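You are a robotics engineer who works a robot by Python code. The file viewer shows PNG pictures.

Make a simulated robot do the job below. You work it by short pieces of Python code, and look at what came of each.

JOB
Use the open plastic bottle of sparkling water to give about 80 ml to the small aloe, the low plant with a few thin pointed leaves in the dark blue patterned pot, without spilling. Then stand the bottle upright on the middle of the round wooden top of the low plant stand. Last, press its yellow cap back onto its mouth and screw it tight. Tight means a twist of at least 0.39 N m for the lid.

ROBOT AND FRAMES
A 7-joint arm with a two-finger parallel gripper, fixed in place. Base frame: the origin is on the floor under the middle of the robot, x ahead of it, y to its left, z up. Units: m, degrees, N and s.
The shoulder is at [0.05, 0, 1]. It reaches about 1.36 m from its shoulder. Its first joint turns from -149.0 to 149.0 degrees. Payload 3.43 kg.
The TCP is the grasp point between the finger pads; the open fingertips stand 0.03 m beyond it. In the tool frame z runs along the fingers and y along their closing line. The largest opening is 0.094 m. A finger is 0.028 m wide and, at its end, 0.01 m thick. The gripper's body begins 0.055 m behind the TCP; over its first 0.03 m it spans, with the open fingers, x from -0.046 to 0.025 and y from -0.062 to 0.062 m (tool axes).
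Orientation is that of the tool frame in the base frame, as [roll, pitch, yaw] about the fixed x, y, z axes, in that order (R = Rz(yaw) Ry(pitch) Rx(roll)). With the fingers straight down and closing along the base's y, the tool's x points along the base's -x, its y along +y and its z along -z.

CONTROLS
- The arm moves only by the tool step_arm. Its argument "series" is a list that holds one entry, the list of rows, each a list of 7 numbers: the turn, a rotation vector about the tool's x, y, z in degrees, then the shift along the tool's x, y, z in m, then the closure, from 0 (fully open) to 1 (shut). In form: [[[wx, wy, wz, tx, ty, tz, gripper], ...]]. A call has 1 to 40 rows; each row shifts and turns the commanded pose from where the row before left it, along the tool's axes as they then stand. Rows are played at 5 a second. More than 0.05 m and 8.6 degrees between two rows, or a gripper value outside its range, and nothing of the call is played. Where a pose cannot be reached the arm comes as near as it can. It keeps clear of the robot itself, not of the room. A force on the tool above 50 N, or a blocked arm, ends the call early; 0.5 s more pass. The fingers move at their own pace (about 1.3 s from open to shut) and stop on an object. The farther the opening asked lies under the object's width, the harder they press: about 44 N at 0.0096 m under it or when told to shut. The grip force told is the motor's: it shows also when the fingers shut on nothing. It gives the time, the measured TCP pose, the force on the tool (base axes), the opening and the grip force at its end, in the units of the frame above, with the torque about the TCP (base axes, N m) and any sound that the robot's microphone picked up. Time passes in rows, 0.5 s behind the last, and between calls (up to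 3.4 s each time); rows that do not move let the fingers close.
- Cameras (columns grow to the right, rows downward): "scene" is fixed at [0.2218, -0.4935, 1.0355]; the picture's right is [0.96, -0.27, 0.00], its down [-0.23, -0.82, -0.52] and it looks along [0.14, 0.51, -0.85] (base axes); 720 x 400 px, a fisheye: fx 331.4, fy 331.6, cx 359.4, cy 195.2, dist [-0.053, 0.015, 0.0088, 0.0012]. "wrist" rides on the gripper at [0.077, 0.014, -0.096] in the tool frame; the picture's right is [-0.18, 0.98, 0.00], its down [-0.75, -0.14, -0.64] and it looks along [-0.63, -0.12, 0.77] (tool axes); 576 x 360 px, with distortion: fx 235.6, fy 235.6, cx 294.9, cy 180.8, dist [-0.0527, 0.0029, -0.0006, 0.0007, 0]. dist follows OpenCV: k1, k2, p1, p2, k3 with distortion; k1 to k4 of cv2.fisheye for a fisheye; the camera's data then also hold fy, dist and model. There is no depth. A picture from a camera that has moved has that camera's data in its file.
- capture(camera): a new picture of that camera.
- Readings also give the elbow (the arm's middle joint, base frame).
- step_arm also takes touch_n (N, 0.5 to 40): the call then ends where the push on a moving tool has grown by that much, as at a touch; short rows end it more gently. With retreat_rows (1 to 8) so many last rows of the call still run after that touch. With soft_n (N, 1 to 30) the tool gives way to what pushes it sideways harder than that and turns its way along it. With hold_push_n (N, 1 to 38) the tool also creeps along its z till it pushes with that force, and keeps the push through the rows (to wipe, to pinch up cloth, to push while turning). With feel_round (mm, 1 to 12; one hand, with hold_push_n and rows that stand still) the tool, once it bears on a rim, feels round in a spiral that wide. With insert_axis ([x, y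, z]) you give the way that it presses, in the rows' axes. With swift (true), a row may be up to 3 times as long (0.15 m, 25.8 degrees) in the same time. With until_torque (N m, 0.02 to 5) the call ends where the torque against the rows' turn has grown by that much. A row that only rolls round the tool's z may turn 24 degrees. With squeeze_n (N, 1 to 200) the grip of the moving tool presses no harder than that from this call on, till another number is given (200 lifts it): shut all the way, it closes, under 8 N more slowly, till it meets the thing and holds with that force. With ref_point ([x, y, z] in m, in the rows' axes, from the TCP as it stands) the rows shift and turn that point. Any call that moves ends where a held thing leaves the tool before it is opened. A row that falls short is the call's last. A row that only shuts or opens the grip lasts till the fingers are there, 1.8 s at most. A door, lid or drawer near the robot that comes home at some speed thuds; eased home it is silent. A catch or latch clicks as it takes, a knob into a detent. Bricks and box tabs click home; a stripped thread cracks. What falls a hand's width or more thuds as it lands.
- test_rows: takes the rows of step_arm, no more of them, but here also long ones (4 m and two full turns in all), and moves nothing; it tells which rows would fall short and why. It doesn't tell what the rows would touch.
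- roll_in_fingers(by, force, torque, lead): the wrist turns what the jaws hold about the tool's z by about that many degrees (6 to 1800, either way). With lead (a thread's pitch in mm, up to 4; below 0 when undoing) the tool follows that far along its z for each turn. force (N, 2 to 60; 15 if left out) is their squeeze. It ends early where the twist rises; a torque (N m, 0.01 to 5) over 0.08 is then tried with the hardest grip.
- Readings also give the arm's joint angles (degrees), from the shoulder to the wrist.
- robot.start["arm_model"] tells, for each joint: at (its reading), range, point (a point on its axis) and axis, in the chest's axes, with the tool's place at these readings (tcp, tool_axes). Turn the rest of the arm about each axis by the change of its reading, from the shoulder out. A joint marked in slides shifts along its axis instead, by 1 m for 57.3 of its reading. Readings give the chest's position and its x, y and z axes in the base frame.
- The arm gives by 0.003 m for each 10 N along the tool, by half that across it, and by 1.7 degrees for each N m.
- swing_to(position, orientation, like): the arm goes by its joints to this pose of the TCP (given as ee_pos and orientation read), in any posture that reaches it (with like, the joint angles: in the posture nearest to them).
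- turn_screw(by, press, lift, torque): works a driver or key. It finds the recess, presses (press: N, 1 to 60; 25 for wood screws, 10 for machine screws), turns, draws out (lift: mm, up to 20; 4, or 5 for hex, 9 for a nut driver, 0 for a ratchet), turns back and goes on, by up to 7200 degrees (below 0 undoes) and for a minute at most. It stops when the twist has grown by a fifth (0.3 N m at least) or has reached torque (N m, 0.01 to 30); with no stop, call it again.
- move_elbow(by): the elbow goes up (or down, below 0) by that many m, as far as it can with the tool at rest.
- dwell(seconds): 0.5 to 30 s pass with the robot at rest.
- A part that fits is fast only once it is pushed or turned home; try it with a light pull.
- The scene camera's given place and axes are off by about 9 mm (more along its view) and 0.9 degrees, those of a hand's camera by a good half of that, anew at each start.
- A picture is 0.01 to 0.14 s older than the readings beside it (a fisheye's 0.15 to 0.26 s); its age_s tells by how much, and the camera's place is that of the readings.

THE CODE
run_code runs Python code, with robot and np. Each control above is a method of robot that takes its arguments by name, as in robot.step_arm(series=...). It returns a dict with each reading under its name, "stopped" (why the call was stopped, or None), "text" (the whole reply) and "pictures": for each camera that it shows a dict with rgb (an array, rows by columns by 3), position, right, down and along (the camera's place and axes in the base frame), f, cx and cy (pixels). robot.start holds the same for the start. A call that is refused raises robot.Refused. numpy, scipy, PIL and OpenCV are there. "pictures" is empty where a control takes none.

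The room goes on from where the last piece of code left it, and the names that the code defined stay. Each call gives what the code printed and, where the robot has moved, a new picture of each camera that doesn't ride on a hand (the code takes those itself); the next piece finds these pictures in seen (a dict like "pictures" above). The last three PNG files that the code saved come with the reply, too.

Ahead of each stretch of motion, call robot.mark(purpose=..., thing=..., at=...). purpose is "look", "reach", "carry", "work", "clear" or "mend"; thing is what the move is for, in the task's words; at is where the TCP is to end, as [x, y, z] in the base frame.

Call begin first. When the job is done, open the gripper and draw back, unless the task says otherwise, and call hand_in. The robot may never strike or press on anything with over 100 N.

Request:
begin()

```text
The code runs in /workdir/runs/start0.
time_s: 0.0
ee_pos: [0.8206, 0.0688, 0.7398]
orientation: [-180.0, 0.0, -180.0]
force: [-0.1, -1.0, -0.2]
ft_torque: [-0.03, 0.02, 0.01]
opening: 0.0939
grip_force: 0.0
joint angles: [-5.1, 85.6, 7.6, 8.2, 0.0, -85.6, 5.1]
elbow: [0.7219, 0.0582, 0.9477]
chest position: [0.0008, 0.0015, 1.0002]
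chest axes: [[1.0, 0.0, 0.0], [0.0, 1.0, 0.0], [0.0, 0.0, 1.0]]
at 0 s; pictures: scene
```

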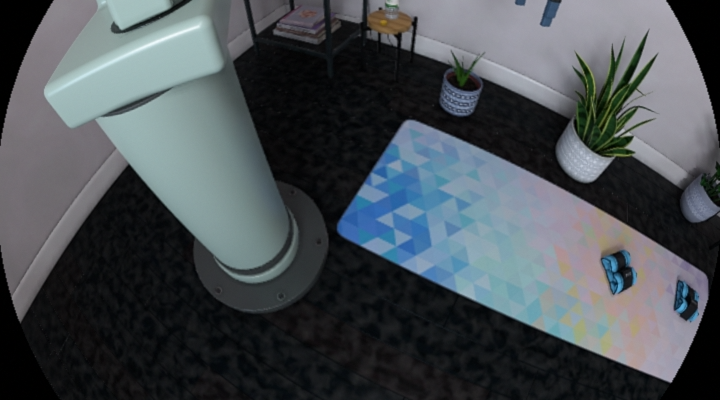

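```python
import numpy as np, cv2
from PIL import Image
print({k:v for k,v in robot.start.items() if k not in('pictures',)})
s=robot.capture(camera='scene'); w=robot.capture(camera='wrist')
for r in (s,w):
    for k,p in r['pictures'].items():
        print(k,{a:b for a,b in p.items() if a!='rgb'})
S=s['pictures']['scene'];W=w['pictures']['wrist']
Image.fromarray(S['rgb']).resize((1440,800),Image.LANCZOS).save('s.png')
Image.fromarray(W['rgb']).resize((1152,720),Image.LANCZOS).save('w.png')
Image.fromarray(S['rgb'][0:130,330:570]).resize((1440,780),Image.LANCZOS).save('s2.png')
```

```text
{'stopped': None, 'text': 'time_s: 0.0\nee_pos: [0.8206, 0.0688, 0.7398]\norientation: [-180.0, 0.0, -180.0]\nforce: [-0.1, -1.0, -0.2]\nft_torque: [-0.03, 0.02, 0.01]\nopening: 0.0939\ngrip_force: 0.0\njoint angles: [-5.1, 85.6, 7.6, 8.2, 0.0, -85.6, 5.1]\nelbow: [0.7219, 0.0582, 0.9477]\nchest position: [0.0008, 0.0015, 1.0002]\nchest axes: [[1.0, 0.0, 0.0], [0.0, 1.0, 0.0], [0.0, 0.0, 1.0]]', 'time_s': 0.0, 'ee_pos': [0.8206, 0.0688, 0.7398], 'orientation': [-180.0, 0.0, -180.0], 'force': [-0.1, -1.0, -0.2], 'ft_torque': [-0.03, 0.02, 0.01], 'opening': 0.0939, 'grip_force': 0.0, 'joint angles': [-5.1, 85.6, 7.6, 8.2, 0.0, -85.6, 5.1], 'elbow': [0.7219, 0.0582, 0.9477], 'chest position': [0.0008, 0.0015, 1.0002], 'chest axes': [[1.0, 0.0, 0.0], [0.0, 1.0, 0.0], [0.0, 0.0, 1.0]], 'arm_model': {'at': [-5.06, 85.56, 7.61, 8.19, 0.0, -85.56, 5.06], 'range': [[-147.0, 147.0], [38.0, 138.0], [0.0, 19.0], [0.0, 19.0], [-164.0, 164.0], [-115.0, 115.0], [-172.0, 172.0]], 'point': [[0.05, 0.0, -0.13], [0.05, 0.0, 0.0], [0.5592, 0.0451, -0.0397], [0.721, 0.0594, -0.0523], [0.721, 0.0594, -0.0523], [0.8204, 0.0682, -0.06], [0.8204, 0.0682, -0.125]], 'axis': [[0.0, 0.0, -1.0], [0.0881, -0.9961,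 0.0], [0.9931, 0.0879, -0.0774], [0.9931, 0.0879, -0.0774], [0.9931, 0.0879, -0.0774], [0.0881, -0.9961, 0.0], [0.0001, 0.0, -1.0]], 'slides': [False, False, True, True, False, False, False], 'tcp': [0.8204, 0.0682, -0.26], 'tool_axes': [[-1.0, 0.0001, -0.0001], [0.0001, 1.0, 0.0], [0.0001, 0.0, -1.0]]}}
scene {'position': array([ 0.2218, -0.4935,  1.0355]), 'right': array([ 0.9641, -0.2657,  0.    ]), 'down': array([-0.2263, -0.8211, -0.5241]), 'along': array([ 0.1392,  0.5052, -0.8517]), 'f': 331.4, 'cx': 359.4, 'cy': 195.2, 'fy': 331.6, 'dist': array([-0.053 ,  0.015 ,  0.0088,  0.0012]), 'model': 'fisheye', 'age_s': 0.249}
wrist {'position': array([0.7428, 0.0834, 0.8361]), 'right': array([1.860e-01, 9.826e-01, 4.000e-04]), 'down': array([ 0.7539, -0.143 ,  0.6412]), 'along': array([ 0.6301, -0.1189, -0.7673]), 'f': 235.6, 'cx': 294.9, 'cy': 180.8, 'fy': 235.6, 'dist': array([-0.0527,  0.0029, -0.0006,  0.0007,  0.    ]), 'model': 'radial', 'age_s': 0.032}
at 0 s; pictures: s.png, w.png, s2.png
```

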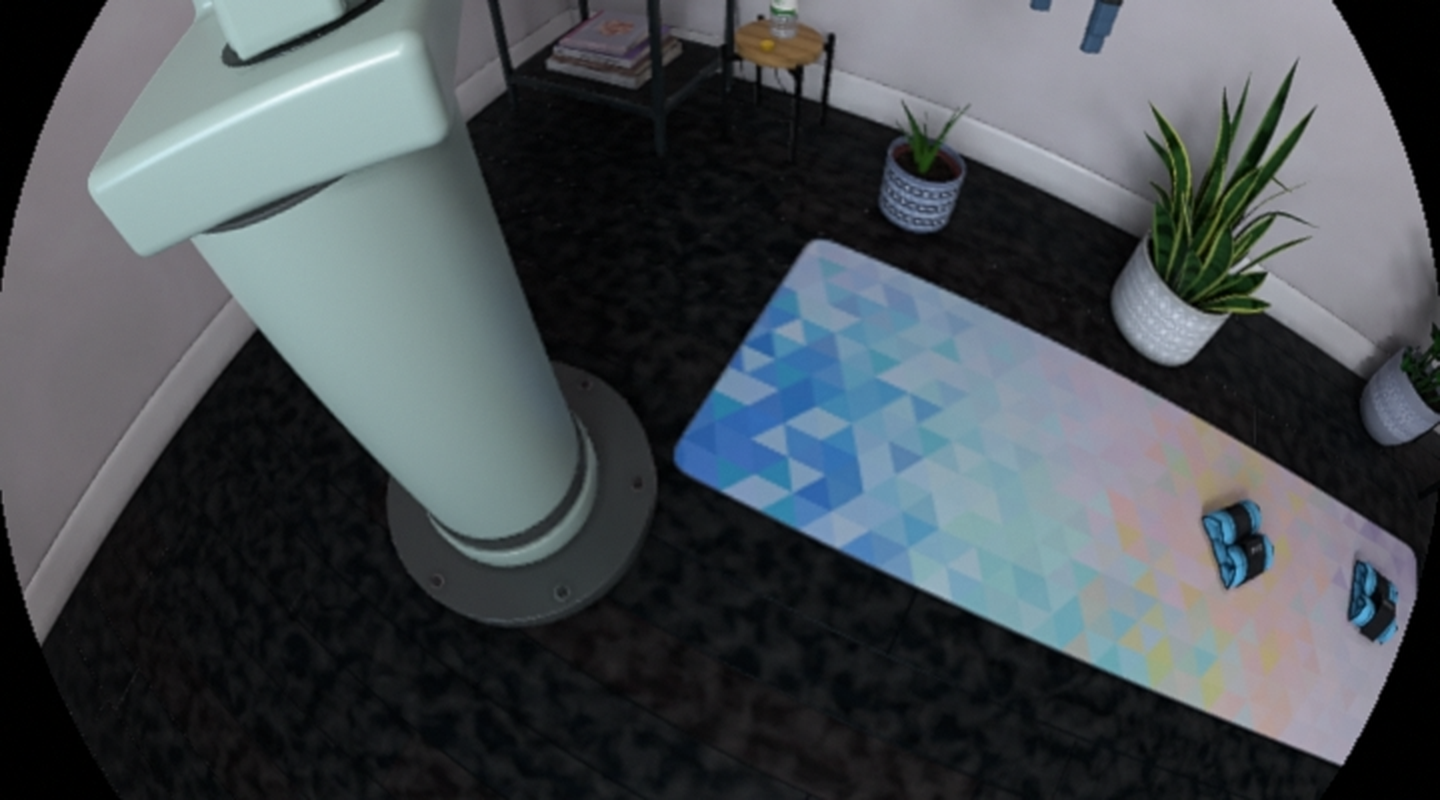

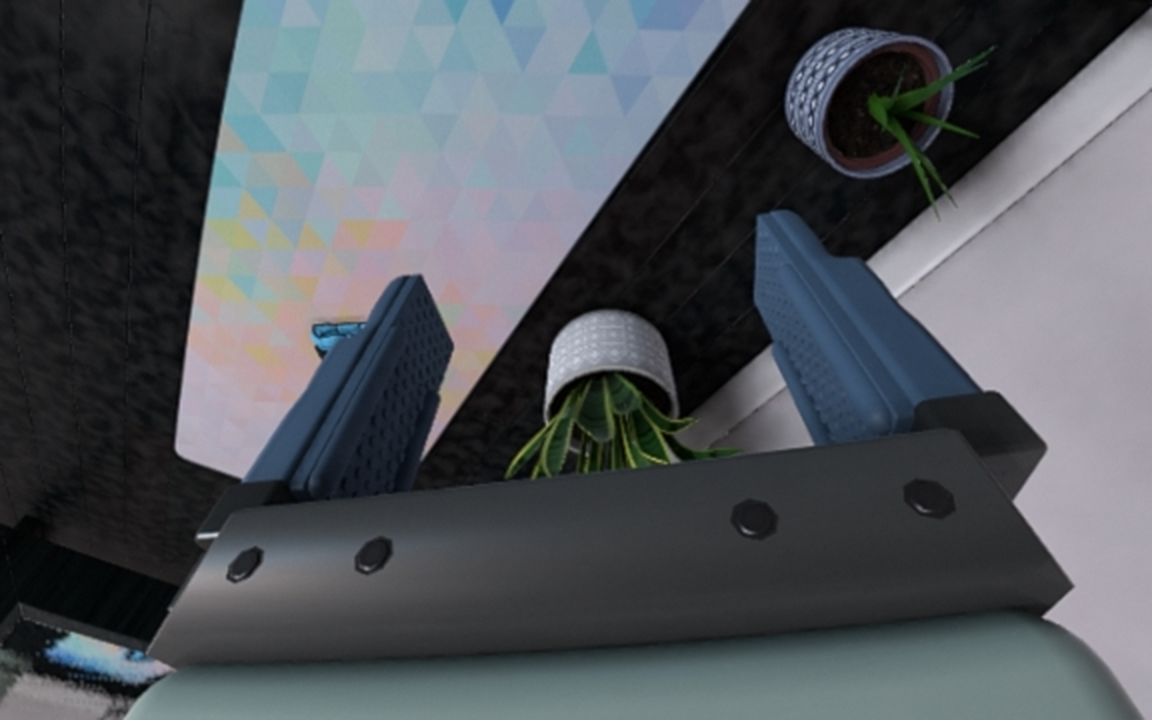

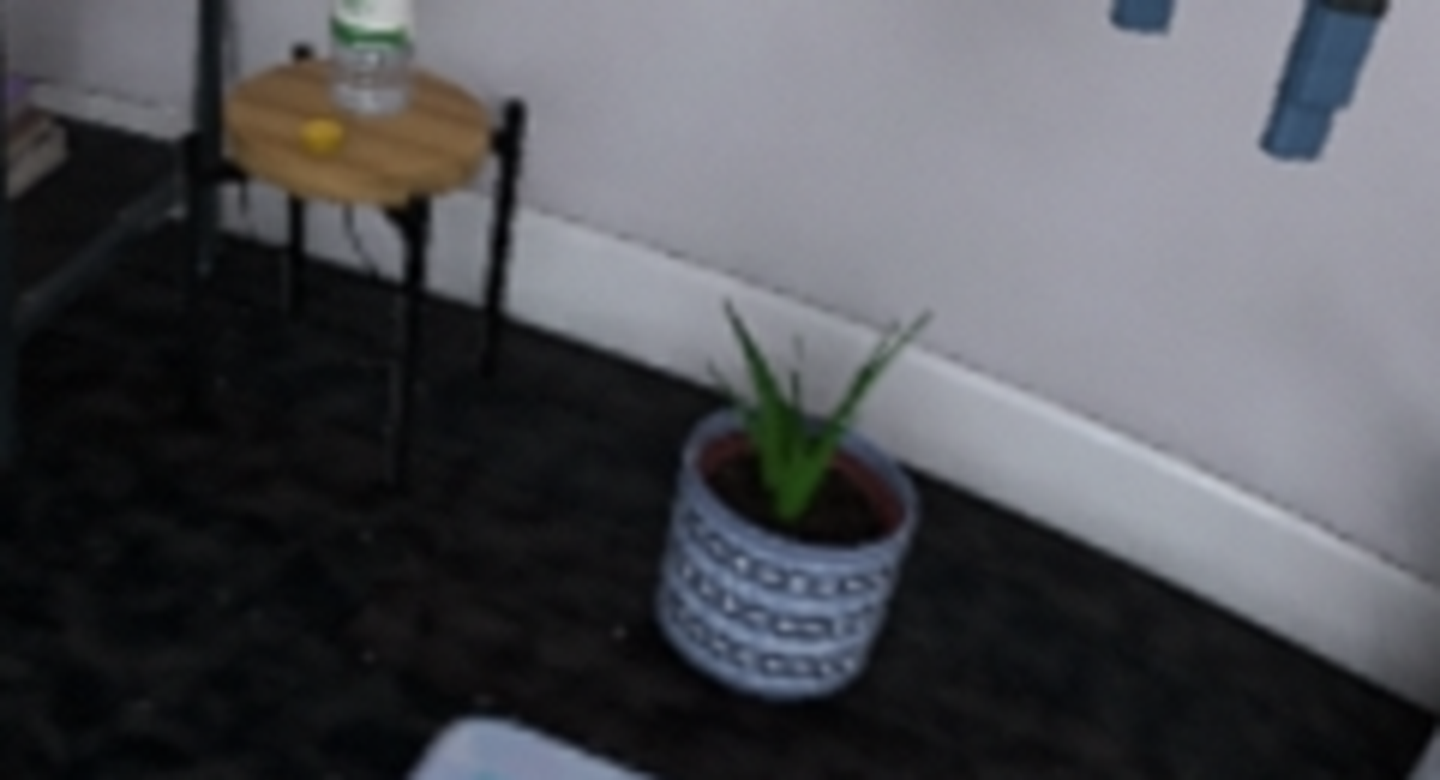

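```python
from scipy.spatial.transform import Rotation as Rot
def ray(P,u,v):
    K=np.array([[P['f'],0,P['cx']],[0,P.get('fy',P['f']),P['cy']],[0,0,1.]])
    pt=np.array([[[u,v]]],float)
    if P.get('model')=='fisheye':
        n=cv2.fisheye.undistortPoints(pt,K,np.array(P['dist'],float))[0,0]
    else:
        n=cv2.undistortPointsIter(pt,K,np.array(P['dist'],float),None,None,(3,100,1e-9))[0,0]
    d=n[0]*np.array(P['right'])+n[1]*np.array(P['down'])+np.array(P['along'])
    return np.array(P['position']),d/np.linalg.norm(d)
def proj(P,X):
    X=np.atleast_2d(X).astype(float)
    K=np.array([[P['f'],0,P['cx']],[0,P.get('fy',P['f']),P['cy']],[0,0,1.]])
    Rm=np.array([P['right'],P['down'],P['along']])
    c=(X-P['position'])@Rm.T
    if P.get('model')=='fisheye':
        uv,_=cv2.fisheye.projectPoints(c[None],np.zeros(3),np.zeros(3),K,np.array(P['dist'],float))
    else:
        uv,_=cv2.projectPoints(c,np.zeros(3),np.zeros(3),K,np.array(P['dist'],float))
    return uv.reshape(-1,2)
def onz(P,u,v,z):
    o,d=ray(P,u,v); return o+d*(z-o[2])/d[2]
def tri(*rs):
    A=np.zeros((3,3));b=np.zeros(3)
    for o,d in rs:
        M=np.eye(3)-np.outer(d,d);A+=M;b+=M@o
    X=np.linalg.solve(A,b)
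    return X,[float(np.linalg.norm(np.cross(X-o,d))) for o,d in rs]
def crop(P,x0,y0,x1,y1,name,sc=None,marks=None,gamma=1):
    im=P['rgb'][y0:y1,x0:x1]
    if gamma!=1: im=(255*(im/255.)**gamma).astype(np.uint8)
    sc=sc or max(1,int(1200/max(x1-x0,(y1-y0)*1.3)))
    im=cv2.resize(im,None,fx=sc,fy=sc,interpolation=cv2.INTER_CUBIC)
    step=10 if (x1-x0)<=200 else 50
    for x in range((x0//step+1)*step,x1,step):
        X=int((x-x0+.5)*sc);cv2.line(im,(X,0),(X,8),(255,255,0),1);cv2.putText(im,str(x),(X-12,20),0,.35,(255,255,0),1)
    for y in range((y0//step+1)*step,y1,step):
        Y=int((y-y0+.5)*sc);cv2.line(im,(0,Y),(8,Y),(255,255,0),1);cv2.putText(im,str(y),(10,Y+4),0,.35,(255,255,0),1)
    if marks is not None:
        for u,v in marks:
            cv2.circle(im,(int(round((u-x0+.5)*sc)),int(round((v-y0+.5)*sc))),1,(255,0,255),-1)
    Image.fromarray(im).save(name)
np.set_printoptions(precision=4,suppress=True)
S0,W0=S,W
# aloe
print('aloe base',tri(ray(S,461.5,86),ray(W,438,52)))
print('rim centre',tri(ray(S,463,79.5),ray(W,443,53)))
print('leaf', tri(ray(S,485,52),ray(W,469,109)))
for nm,(u,v) in dict(leg1=(396.5,80),leg2=(411.5,62),leg3=(378.5,53),leg4=(362,69),shelf=(330,78),potbot=(459,116),wall1=(430,58),wall2=(520,97),wall3=(560,118)).items(): print(nm,onz(S,u,v,0))
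for z in (.2,.25,.3,.35,.4): print(z,onz(S,389.5,20,z),onz(S,383.5,22.5,z+.007),onz(S,392,15,z))
print('wall',onz(W,430,131,0),onz(W,570,8,0))
crop(S,340,0,440,90,'a.png',gamma=.6); crop(W,380,0,520,120,'b.png',gamma=.7);crop(S,220,0,420,100,'c.png',gamma=.6)
```

```text
aloe base (array([0.9288, 0.426 , 0.173 ]), [0.003121114651133521, 0.003121114651133444])
rim centre (array([0.9196, 0.4153, 0.2192]), [0.0035155628987766085, 0.0035155628987766484])
leaf (array([1.0081, 0.4295, 0.3471]), [0.00650737505426663, 0.006507375054266595])
leg1 [0.7492 0.7227 0.    ]
leg2 [0.8861 0.8591 0.    ]
leg3 [0.7384 0.9831 0.    ]
leg4 [0.6075 0.8557 0.    ]
shelf [0.4322 0.8256 0.    ]
potbot [0.9478 0.4119 0.    ]
wall1 [1.0068 0.8788 0.    ]
wall2 [1.3765 0.4843 0.    ]
wall3 [1.5475 0.3017 0.    ]
0.2 [0.7992 1.0046 0.2   ] [0.7537 0.97   0.207 ] [0.834  1.0617 0.2   ]
0.25 [0.7647 0.915  0.25  ] [0.7216 0.8817 0.257 ] [0.7973 0.9687 0.25  ]
0.3 [0.7301 0.8253 0.3   ] [0.6895 0.7934 0.307 ] [0.7607 0.8756 0.3   ]
0.35 [0.6955 0.7357 0.35  ] [0.6574 0.7051 0.357 ] [0.7241 0.7825 0.35  ]
0.4 [0.661 0.646 0.4  ] [0.6253 0.6167 0.407 ] [0.6874 0.6895 0.4   ]
wall [1.2754 0.5323 0.    ] [0.9082 0.9116 0.    ]
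at 0 s; pictures: a.png, b.png, c.png
```

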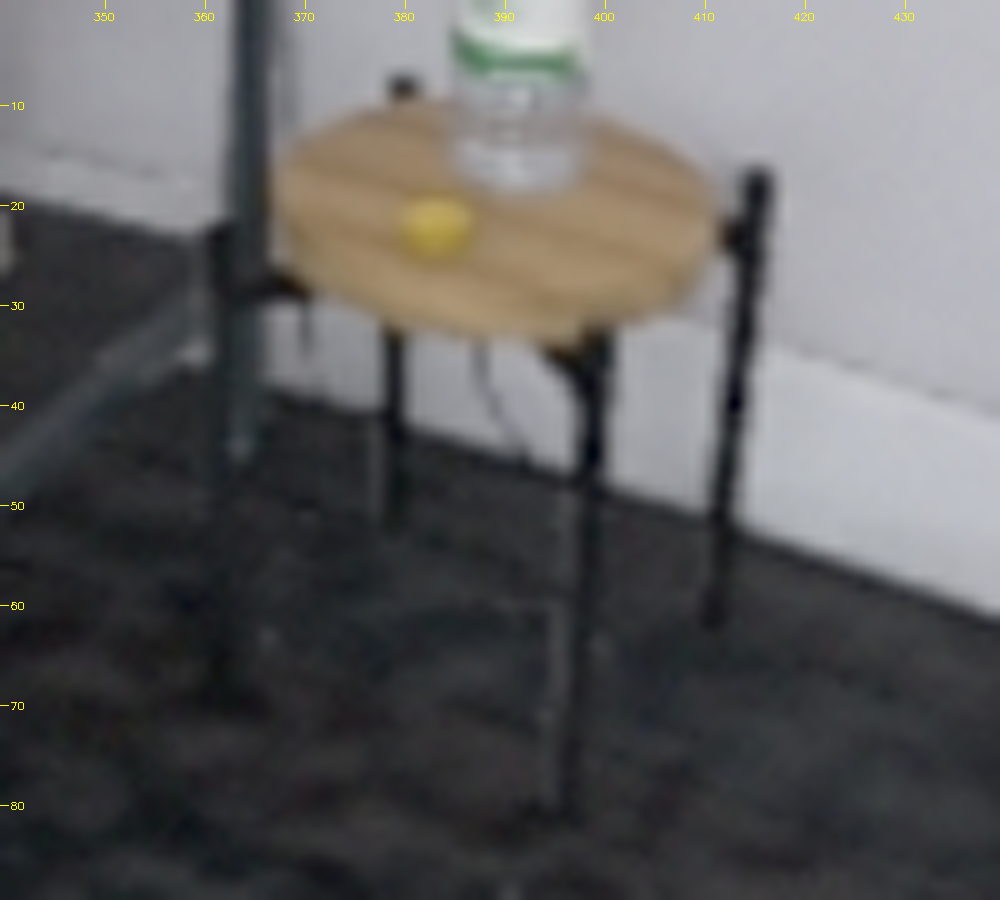

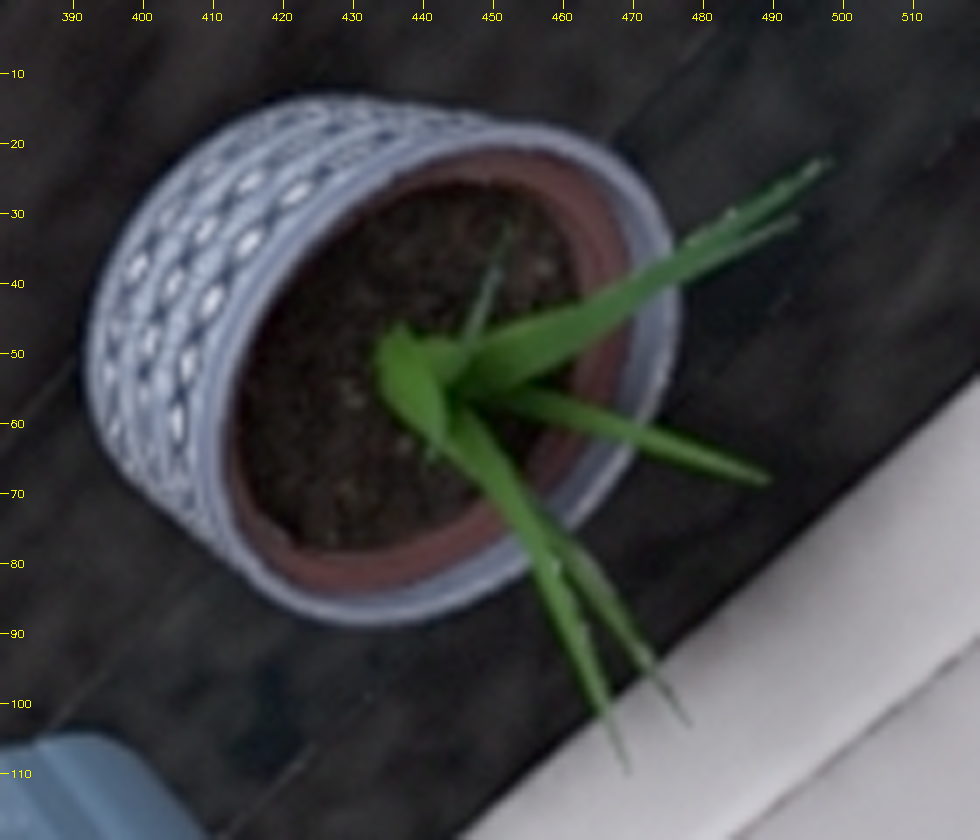

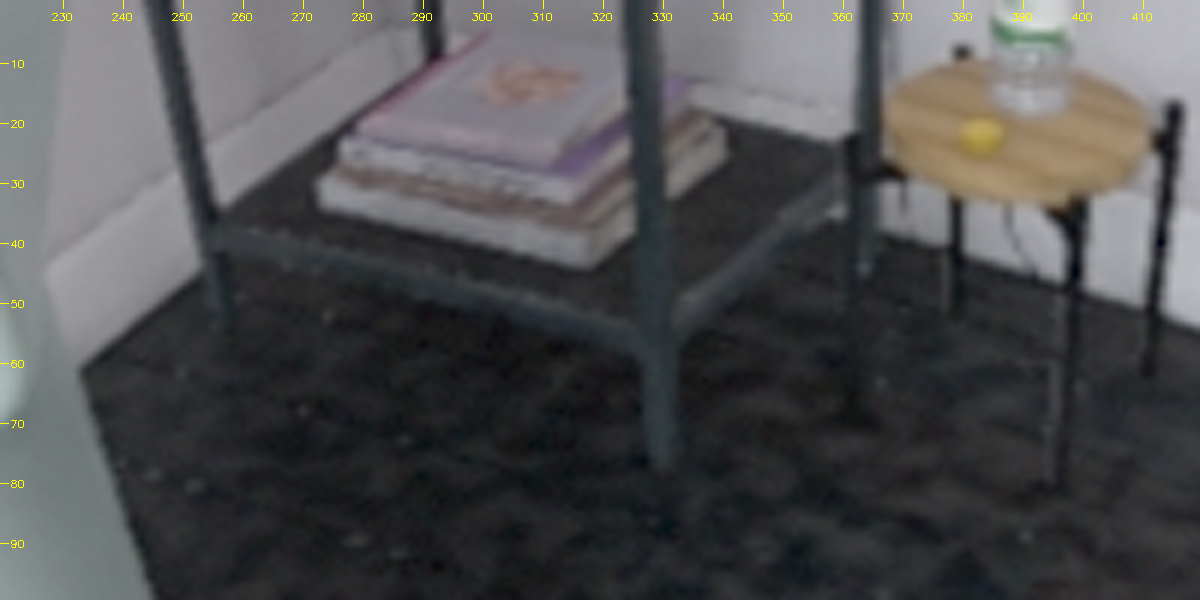

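```python
AM=robot.start['arm_model']
def fk(q):
    T=np.eye(4)
    for i in range(7):
        d=q[i]-AM['at'][i];a=np.array(AM['axis'][i]);a=a/np.linalg.norm(a);p=np.array(AM['point'][i])
        M=np.eye(4)
        if AM['slides'][i]: M[:3,3]=a*d/57.3
        else:
            R=Rot.from_rotvec(a*np.radians(d)).as_matrix();M[:3,:3]=R;M[:3,3]=p-R@p
        T=T@M
    p=T[:3,:3]@np.array(AM['tcp'])+T[:3,3]+[0,0,1]
    return p,T[:3,:3]@np.array(AM['tool_axes']).T
from scipy.optimize import least_squares
def ik(p,R,q0):
    def f(x):
        q=[x[0],x[1],x[2],x[2],x[3],x[4],x[5]]
        pp,RR=fk(q)
        return np.r_[(pp-p)*5,Rot.from_matrix(RR@R.T).as_rotvec(),1e-5*(x-x0)]
    x0=np.array([q0[0],q0[1],(q0[2]+q0[3])/2,q0[4],q0[5],q0[6]],float)
    x=least_squares(f,x0).x
    return np.array([x[0],x[1],x[2],x[2],x[3],x[4],x[5]])
def toolR(yaw,pitch,roll=0):
    # fingers point to heading yaw, pitch below level; roll 0 = camera under the hand
    y,p=np.radians([yaw,pitch])
    z=np.array([np.cos(y)*np.cos(p),np.sin(y)*np.cos(p),-np.sin(p)]);yy=np.array([-np.sin(y),np.cos(y),0]);x=np.cross(yy,z)
    return np.c_[x,yy,z]@Rot.from_euler('z',roll,degrees=True).as_matrix()
print(toolR(0,90))
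st=[(451.2,49.6),(448.3,60),(462.7,56),(484.7,51.6),(478.8,53.5)]
wt=[(498,22.5),(493,31),(452,32),(489.5,68),(478,103),(469,110),(441,66)]
for a in st:
    for b in wt:
        X,e=tri(ray(S,*a),ray(W,*b))
        if e[0]<.012: print(a,b,X,round(e[0],4))
rimW=[(452,17.5),(465,22),(474,33),(477,45),(473,58),(462,73),(448,84),(433,88.5),(420,86),(411,77),(408,64),(411,50),(419,37),(431,26),(442,20)]
def fitc(P2):
    P2=np.array(P2)[:,:2];A=np.c_[2*P2,np.ones(len(P2))];s=np.linalg.lstsq(A,(P2**2).sum(1),rcond=None)[0]
    r=np.sqrt(s[2]+s[0]**2+s[1]**2);return s[:2],r,np.std(np.linalg.norm(P2-s[:2],axis=1))
rimS=[(x/6+329.5,y/6-.5) for x,y in[(683,460),(700,425),(740,408),(850,430),(900,470),(918,510),(900,545),(850,558),(780,546),(715,510)]]
for z in(.16,.18,.2,.22): print(z,fitc([onz(W,*p,z) for p in rimW]),fitc([onz(S,*p,z) for p in rimS]))
q0=robot.start['joint angles']
for nm,p,R in[('grasp',[.77,.9,.39],toolR(51,12)),('cap',[.70,.82,.31],toolR(51,90)),('cap2',[.70,.82,.30],toolR(51,65)),('top',[.745,.855,.52],toolR(51,90))]:
    print(nm,ik(np.array(p),R,[-51,60,17,17,0,20 if nm=='grasp' else -50,0]))
print(s.keys())
crop(S,425,35,505,125,'a.png',gamma=.7)
```

```text
[[-1.  0.  0.]
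 [ 0.  1.  0.]
 [-0.  0. -1.]]
(451.2, 49.6) (498, 22.5) [0.8389 0.4262 0.3695] 0.0054
(451.2, 49.6) (493, 31) [0.85   0.4328 0.3601] 0.0113
(448.3, 60) (498, 22.5) [0.8613 0.4785 0.286 ] 0.0031
(448.3, 60) (493, 31) [0.8757 0.489  0.2719] 0.0038
(462.7, 56) (452, 32) [0.8319 0.3289 0.406 ] 0.0086
(462.7, 56) (489.5, 68) [0.9505 0.4981 0.2805] 0.0047
(484.7, 51.6) (478, 103) [1.0033 0.4401 0.3466] 0.0024
(484.7, 51.6) (469, 110) [1.0092 0.4309 0.3475] 0.0081
(484.7, 51.6) (441, 66) [0.8704 0.2809 0.4639] 0.0018
(478.8, 53.5) (478, 103) [1.0204 0.4799 0.3022] 0.0072
(478.8, 53.5) (441, 66) [0.8743 0.3014 0.4364] 0.0061
0.16 (array([0.9462, 0.442 ]), np.float64(0.08729574529196148), np.float64(0.0013463611466921104)) (array([0.9694, 0.4853]), np.float64(0.09068865141963232), np.float64(0.0008773669936657119))
0.18 (array([0.9402, 0.4314]), np.float64(0.08471341293604082), np.float64(0.0013065338682808872)) (array([0.9523, 0.4629]), np.float64(0.08861695178697258), np.float64(0.0008573243438960664))
0.2 (array([0.9342, 0.4208]), np.float64(0.08213108058012279), np.float64(0.0012667065898696332)) (array([0.9352, 0.4406]), np.float64(0.0865452521543082), np.float64(0.0008372816941263871))
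0.22 (array([0.9282, 0.4102]), np.float64(0.07954874822419003), np.float64(0.0012268793114583916)) (array([0.9181, 0.4182]), np.float64(0.08447355252164931), np.float64(0.0008172390443568094))
grasp [-51.4104  59.2878  17.5632  17.5632   1.2323  18.7103  -1.0831]
cap [-51.5976  64.9046  18.7785  18.7785   0.0006 -64.9103   0.5916]
cap2 [-51.6498  61.6594  16.9848  16.9848  -0.4551 -36.6674   0.9488]
top [-50.8947  75.7391  18.2467  18.2467   0.0005 -75.7448  -0.1112]
dict_keys(['stopped', 'text', 'taken', 'pictures'])
at 0 s; pictures: a.png
```

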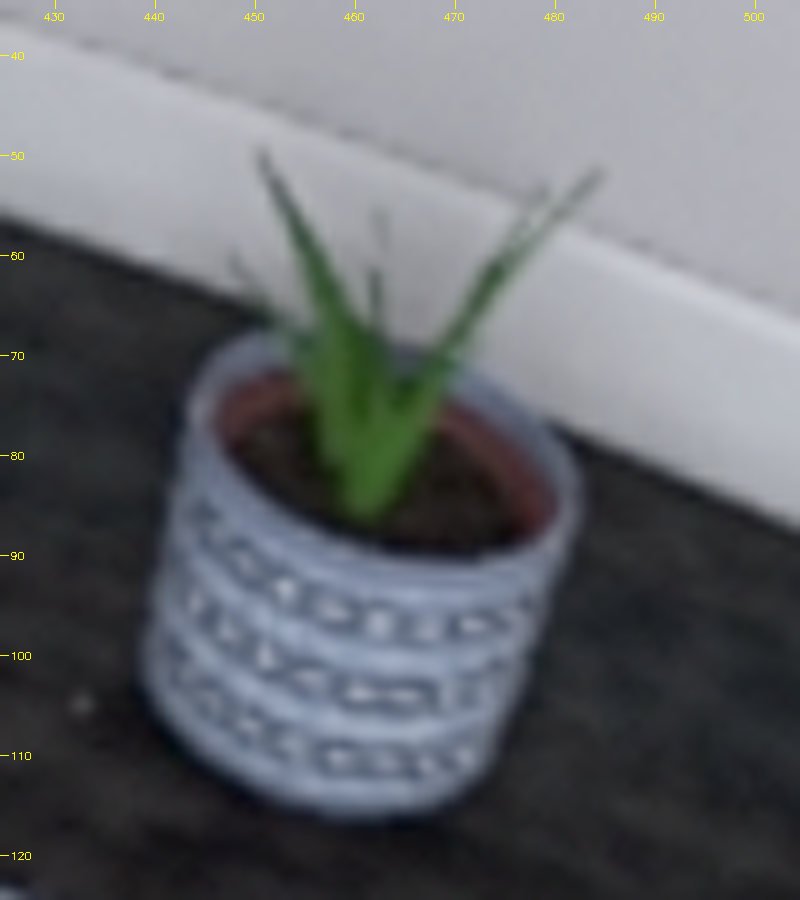

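```python
from scipy.spatial.transform import Slerp, RotationSpline
from scipy.interpolate import CubicSpline, PchipInterpolator
def pose(r): return np.array(r['ee_pos'],float),Rot.from_euler('xyz',r['orientation'],degrees=True).as_matrix()
last=robot.start
cmd=pose(last)
def rows_from(poses,g,start=None):
    p,R=start or cmd; rows=[]
    gs=g if hasattr(g,'__len__') else [g]*len(poses)
    for (pp,RR),gg in zip(poses,gs):
        rows.append([*np.degrees(Rot.from_matrix(R.T@RR).as_rotvec()),*(R.T@(pp-p)),gg]);p,R=pp,RR
    return [[float(x) for x in r] for r in rows]
def path(wps,v=.04,w=7,start=None,ease=True,n=None):
    wps=[start or cmd]+[(np.array(p,float),R) for p,R in wps]
    P=np.array([a for a,b in wps]);Rs=Rot.from_matrix([b for a,b in wps])
    d=np.maximum(np.linalg.norm(np.diff(P,axis=0),axis=1)/v,np.degrees((Rs[:-1].inv()*Rs[1:]).magnitude())/w)
    t=np.r_[0,np.cumsum(np.maximum(d,1e-3))]
    fp=PchipInterpolator(t,P); fr=Slerp(t,Rs)
    n=n or max(1,int(np.ceil(t[-1]))+(2 if ease else 0))
    wt=np.ones(n)
    if ease and n>=5: wt[0]=wt[-1]=.3;wt[1]=wt[-2]=.7
    elif ease and n>=3: wt[0]=wt[-1]=.5
    ts=np.minimum(np.cumsum(wt)/wt.sum()*t[-1],t[-1])
    return [(fp(x),fr(x).as_matrix()) for x in ts]
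def show(r):
    print(r['text'])
def run(poses,g,verbose=True,**kw):
    global cmd,last
    rows=rows_from(poses,g)
    r=robot.step_arm(series=[rows],**kw); last=r
    if r['stopped']: cmd=pose(r)
    else: cmd=poses[-1]
    if verbose:
        show(r); p,R=pose(r); print('err mm',(p-poses[-1][0])*1000,np.degrees(Rot.from_matrix(R@poses[-1][1].T).as_rotvec()))
    return r
def snap(c='wrist'): return robot.capture(camera=c)['pictures'][c]
def full(P,name,gamma=.8): crop(P,0,0,P['rgb'].shape[1],P['rgb'].shape[0],name,sc=2,gamma=gamma)
ps=path([([.76,.40,.63],toolR(29,80))])
print(robot.test_rows(series=[rows_from(ps,0)])['text'])
robot.mark(purpose='reach',thing='open plastic bottle of sparkling water',at=[.765,.89,.40])
r=run(ps,0)
print(r['pictures'].keys())
W1=snap();full(W1,'w.png')
```

```text
every row is in reach
time_s: 2.7
ee_pos: [0.7597, 0.3997, 0.6288]
orientation: [-179.8, 10.3, -150.8]
force: [0.3, -0.1, -0.2]
ft_torque: [0.0, 0.0, 0.0]
opening: 0.0939
grip_force: 0.0
joint angles: [-29.4, 77.5, 8.3, 8.8, -0.2, -67.3, 0.5]
elbow: [0.6442, 0.3342, 0.8485]
joints allow a turn about the tool's z of: [170.0, -170.0]
chest position: [0.0008, 0.0015, 1.0002]
chest axes: [[1.0, 0.0001, 0.0], [-0.0001, 1.0, 0.0], [0.0, 0.0, 1.0]]
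err mm [-0.3 -0.3 -1.2] [-0.0261 -0.3579  0.1648]
dict_keys([])
at 3 s; pictures: scene, w.png
```

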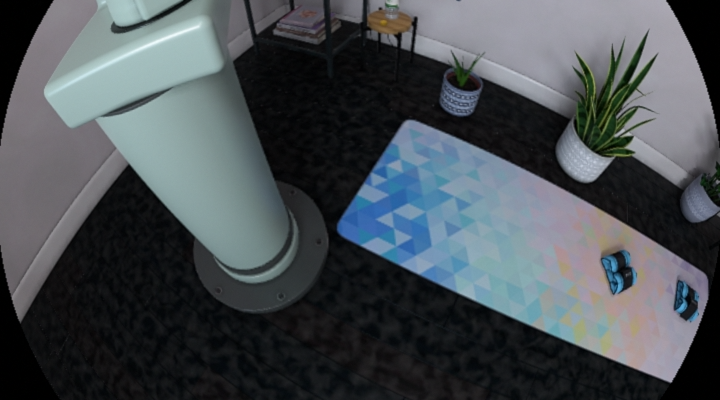

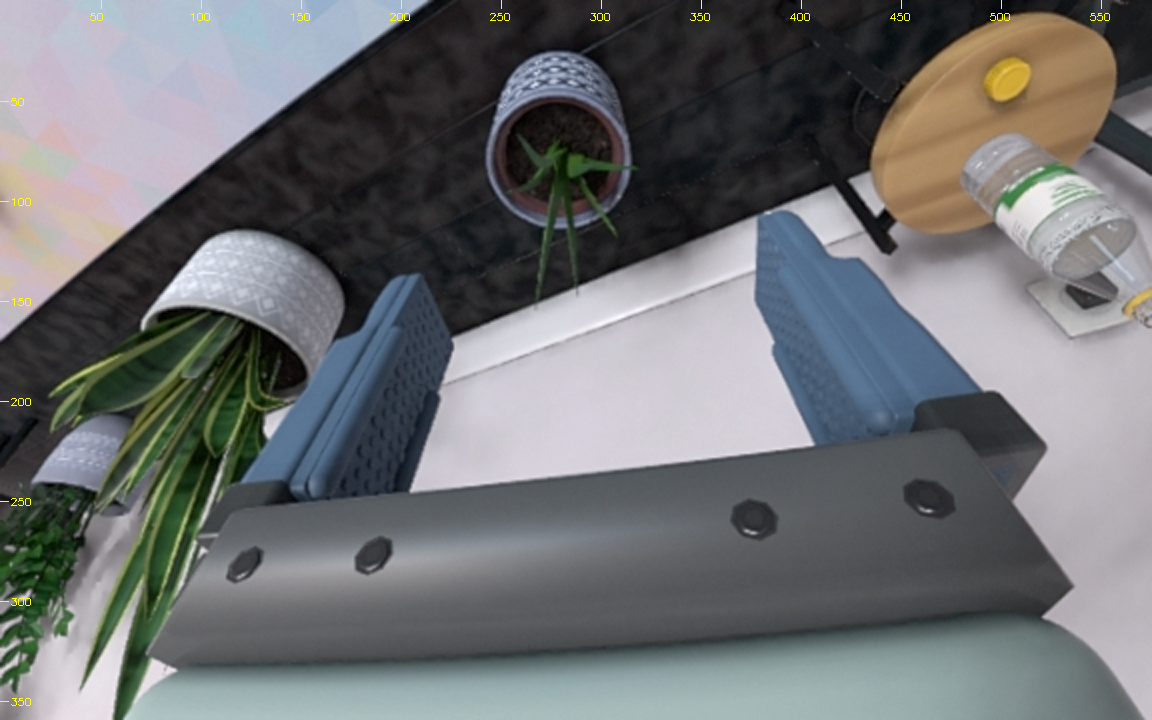

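```python
crop(W1,425,0,576,180,'a.png',sc=6,gamma=.9);crop(W1,230,15,335,165,'b.png',sc=7,gamma=.8)
print('cap',tri(ray(S,383.3,21.5),ray(W1,504.5,38.5)))
print('bottle base',tri(ray(S,391.3,15.5),ray(W1,497,85)))
print('aloe base',tri(ray(W,437,51),ray(W1,279,75)))
print({a:b for a,b in W1.items() if a!='rgb'})
```

```text
cap (array([0.6708, 0.7225, 0.3453]), [0.009166250341810286, 0.00916625034181031])
bottle base (array([0.7318, 0.7896, 0.3373]), [0.008849413818823782, 0.008849413818823775])
aloe base (array([0.9353, 0.435 , 0.1435]), [0.000954083804948687, 0.0009540838049487341])
{'position': array([0.671 , 0.3684, 0.7113]), 'right': array([-0.3199,  0.9469,  0.0309]), 'down': array([0.6174, 0.1836, 0.7649]), 'along': array([ 0.7186,  0.2638, -0.6434]), 'f': 235.6, 'cx': 294.9, 'cy': 180.8, 'fy': 235.6, 'dist': array([-0.0527,  0.0029, -0.0006,  0.0007,  0.    ]), 'model': 'radial', 'age_s': 0.027}
at 3 s; pictures: a.png, b.png
```

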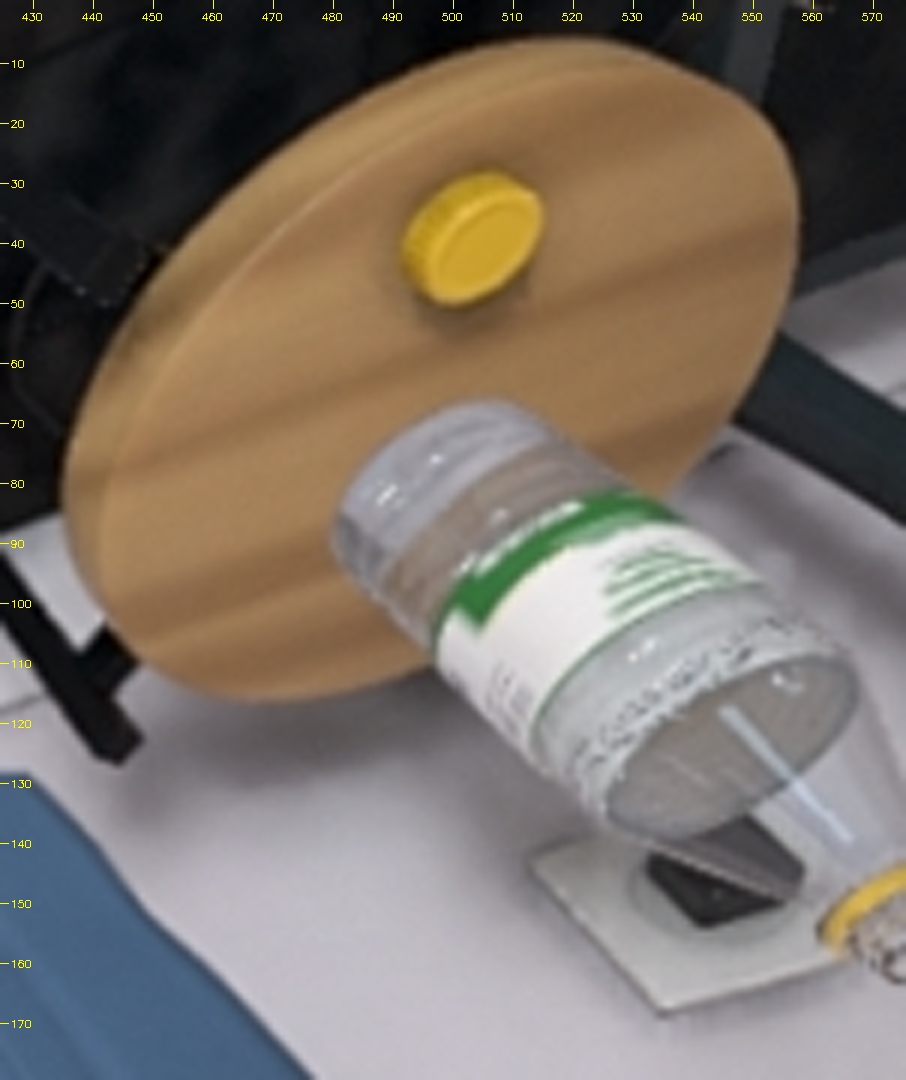

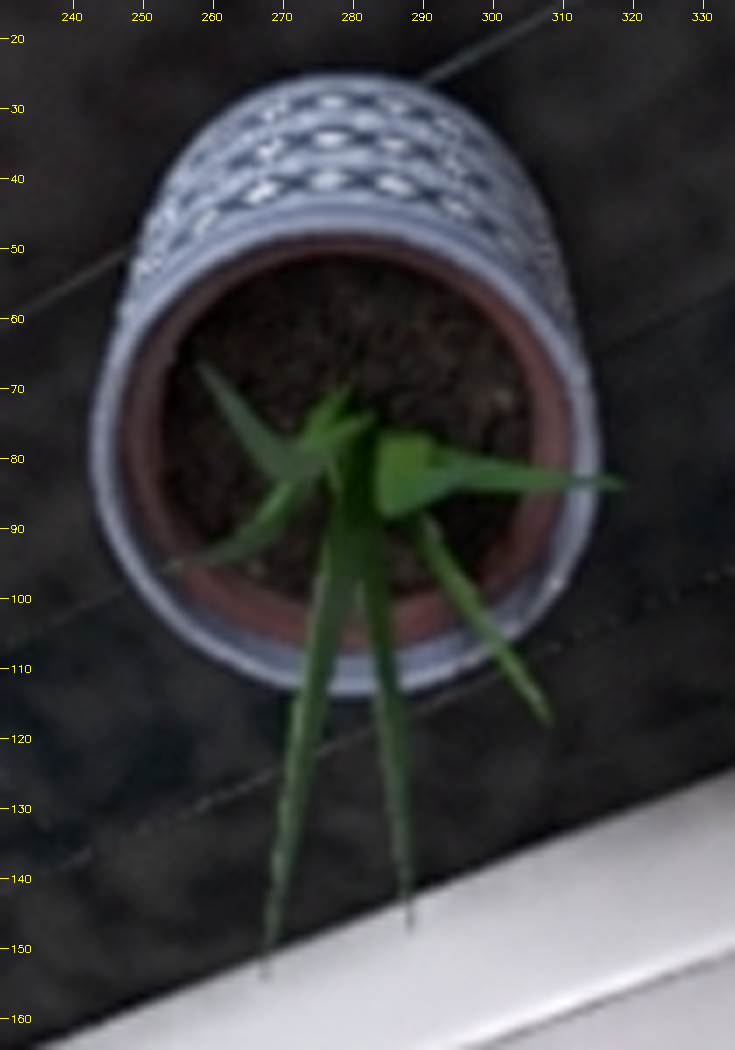

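```python
ps=path([([.68,.52,.60],toolR(40,66)),([.595,.60,.55],toolR(48,52))])
print(robot.test_rows(series=[rows_from(ps,0)])['text'])
r=run(ps,0)
W2=snap();full(W2,'w.png')
```

```text
every row is in reach
time_s: 4.9
ee_pos: [0.595, 0.6003, 0.55]
orientation: [-179.7, 38.1, -131.7]
force: [1.0, -0.4, 0.3]
ft_torque: [-0.01, 0.01, -0.03]
opening: 0.0939
grip_force: 0.1
joint angles: [-47.7, 66.9, 6.8, 7.3, 0.4, -28.8, -0.8]
elbow: [0.45, 0.4396, 0.7486]
joints allow a turn about the tool's z of: [170.0, -170.0]
chest position: [0.0008, 0.0015, 1.0002]
chest axes: [[1.0, 0.0, 0.0], [0.0, 1.0, 0.0], [0.0, 0.0, 1.0]]
err mm [0.  0.3 0. ] [-0.0831 -0.2427  0.1151]
at 5 s; pictures: scene, w.png
```

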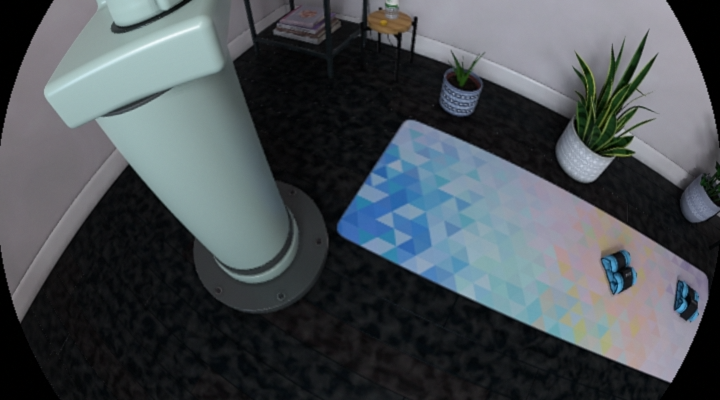

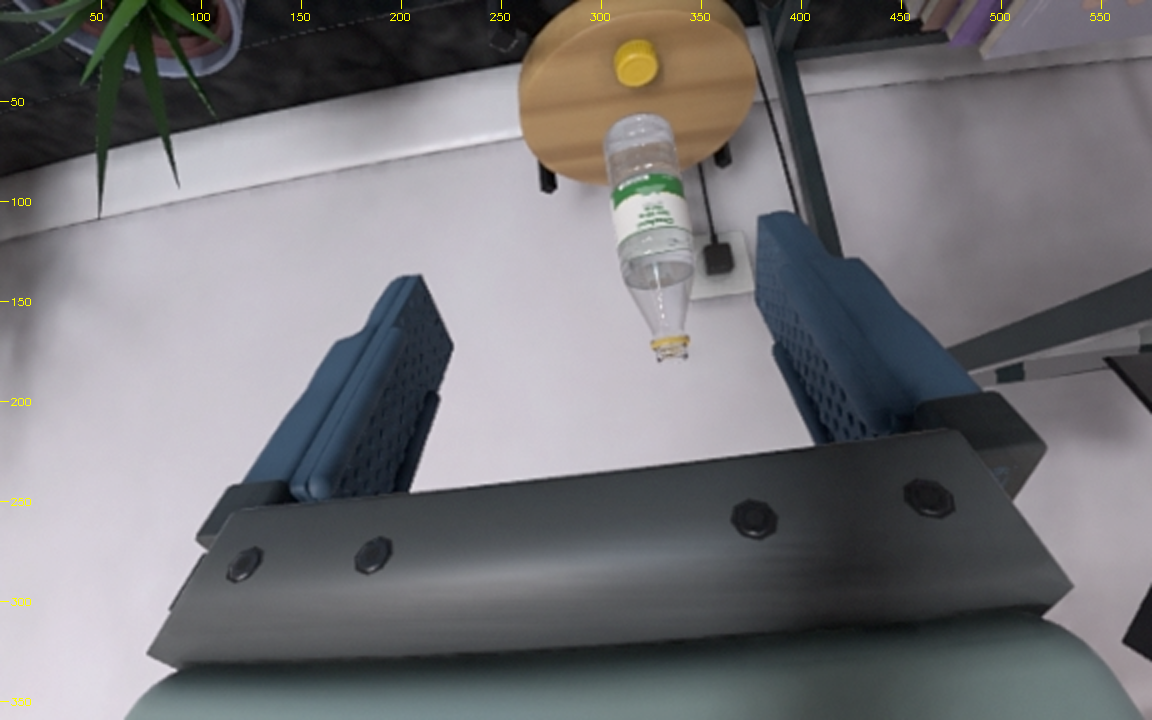

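```python
def snapavg(n=6,c='wrist'):
    Ps=[snap(c) for i in range(n)]
    P=dict(Ps[-1]);P['rgb']=np.clip(np.mean([p['rgb'].astype(float) for p in Ps],0)+.5,0,255).astype(np.uint8)
    return P
W2=snapavg()
crop(W2,250,0,390,110,'a.png',sc=8,gamma=.9);crop(W2,290,80,380,190,'b.png',sc=9,gamma=1.2);crop(W2,0,0,140,120,'c.png',sc=7,gamma=.8)
print('cap top',tri(ray(W2,318.3,33.3),ray(W1,505.3,40.7)))
print('plug',tri(ray(W2,359,130),ray(W1,546,146)))
print('leaf',tri(ray(W2,49.5,110),ray(W1,267.5,154.5),ray(W0,469,110)))
print('leaf',tri(ray(W2,89,94),ray(W1,288.3,147),ray(W0,478,103)))
print('leaf',tri(ray(W2,107,58),ray(W1,308,118),ray(W0,489.5,68)))
print('ring',tri(ray(W2,335,171),ray(W1,571,152)))
```

```text
cap top (array([0.6794, 0.7554, 0.3016]), [0.00290734677412081, 0.0029073467741208493])
plug (array([0.7985, 1.0109, 0.3513]), [0.00264688759305309, 0.0026468875930532147])
leaf (array([1.0247, 0.4364, 0.3313]), [0.0017829636365557205, 0.0020587770968464366, 0.0006474471546603895])
leaf (array([1.0357, 0.4886, 0.2798]), [0.0027972503830489747, 0.0007904722157192959, 0.002039242591862572])
leaf (array([0.9638, 0.5146, 0.245 ]), [0.006928533678036578, 0.002169088153789769, 0.004932437415557107])
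ring (array([0.7451, 0.8249, 0.4864]), [0.0013262888729416718, 0.0013262888729415959])
at 5 s; pictures: a.png, b.png, c.png
```

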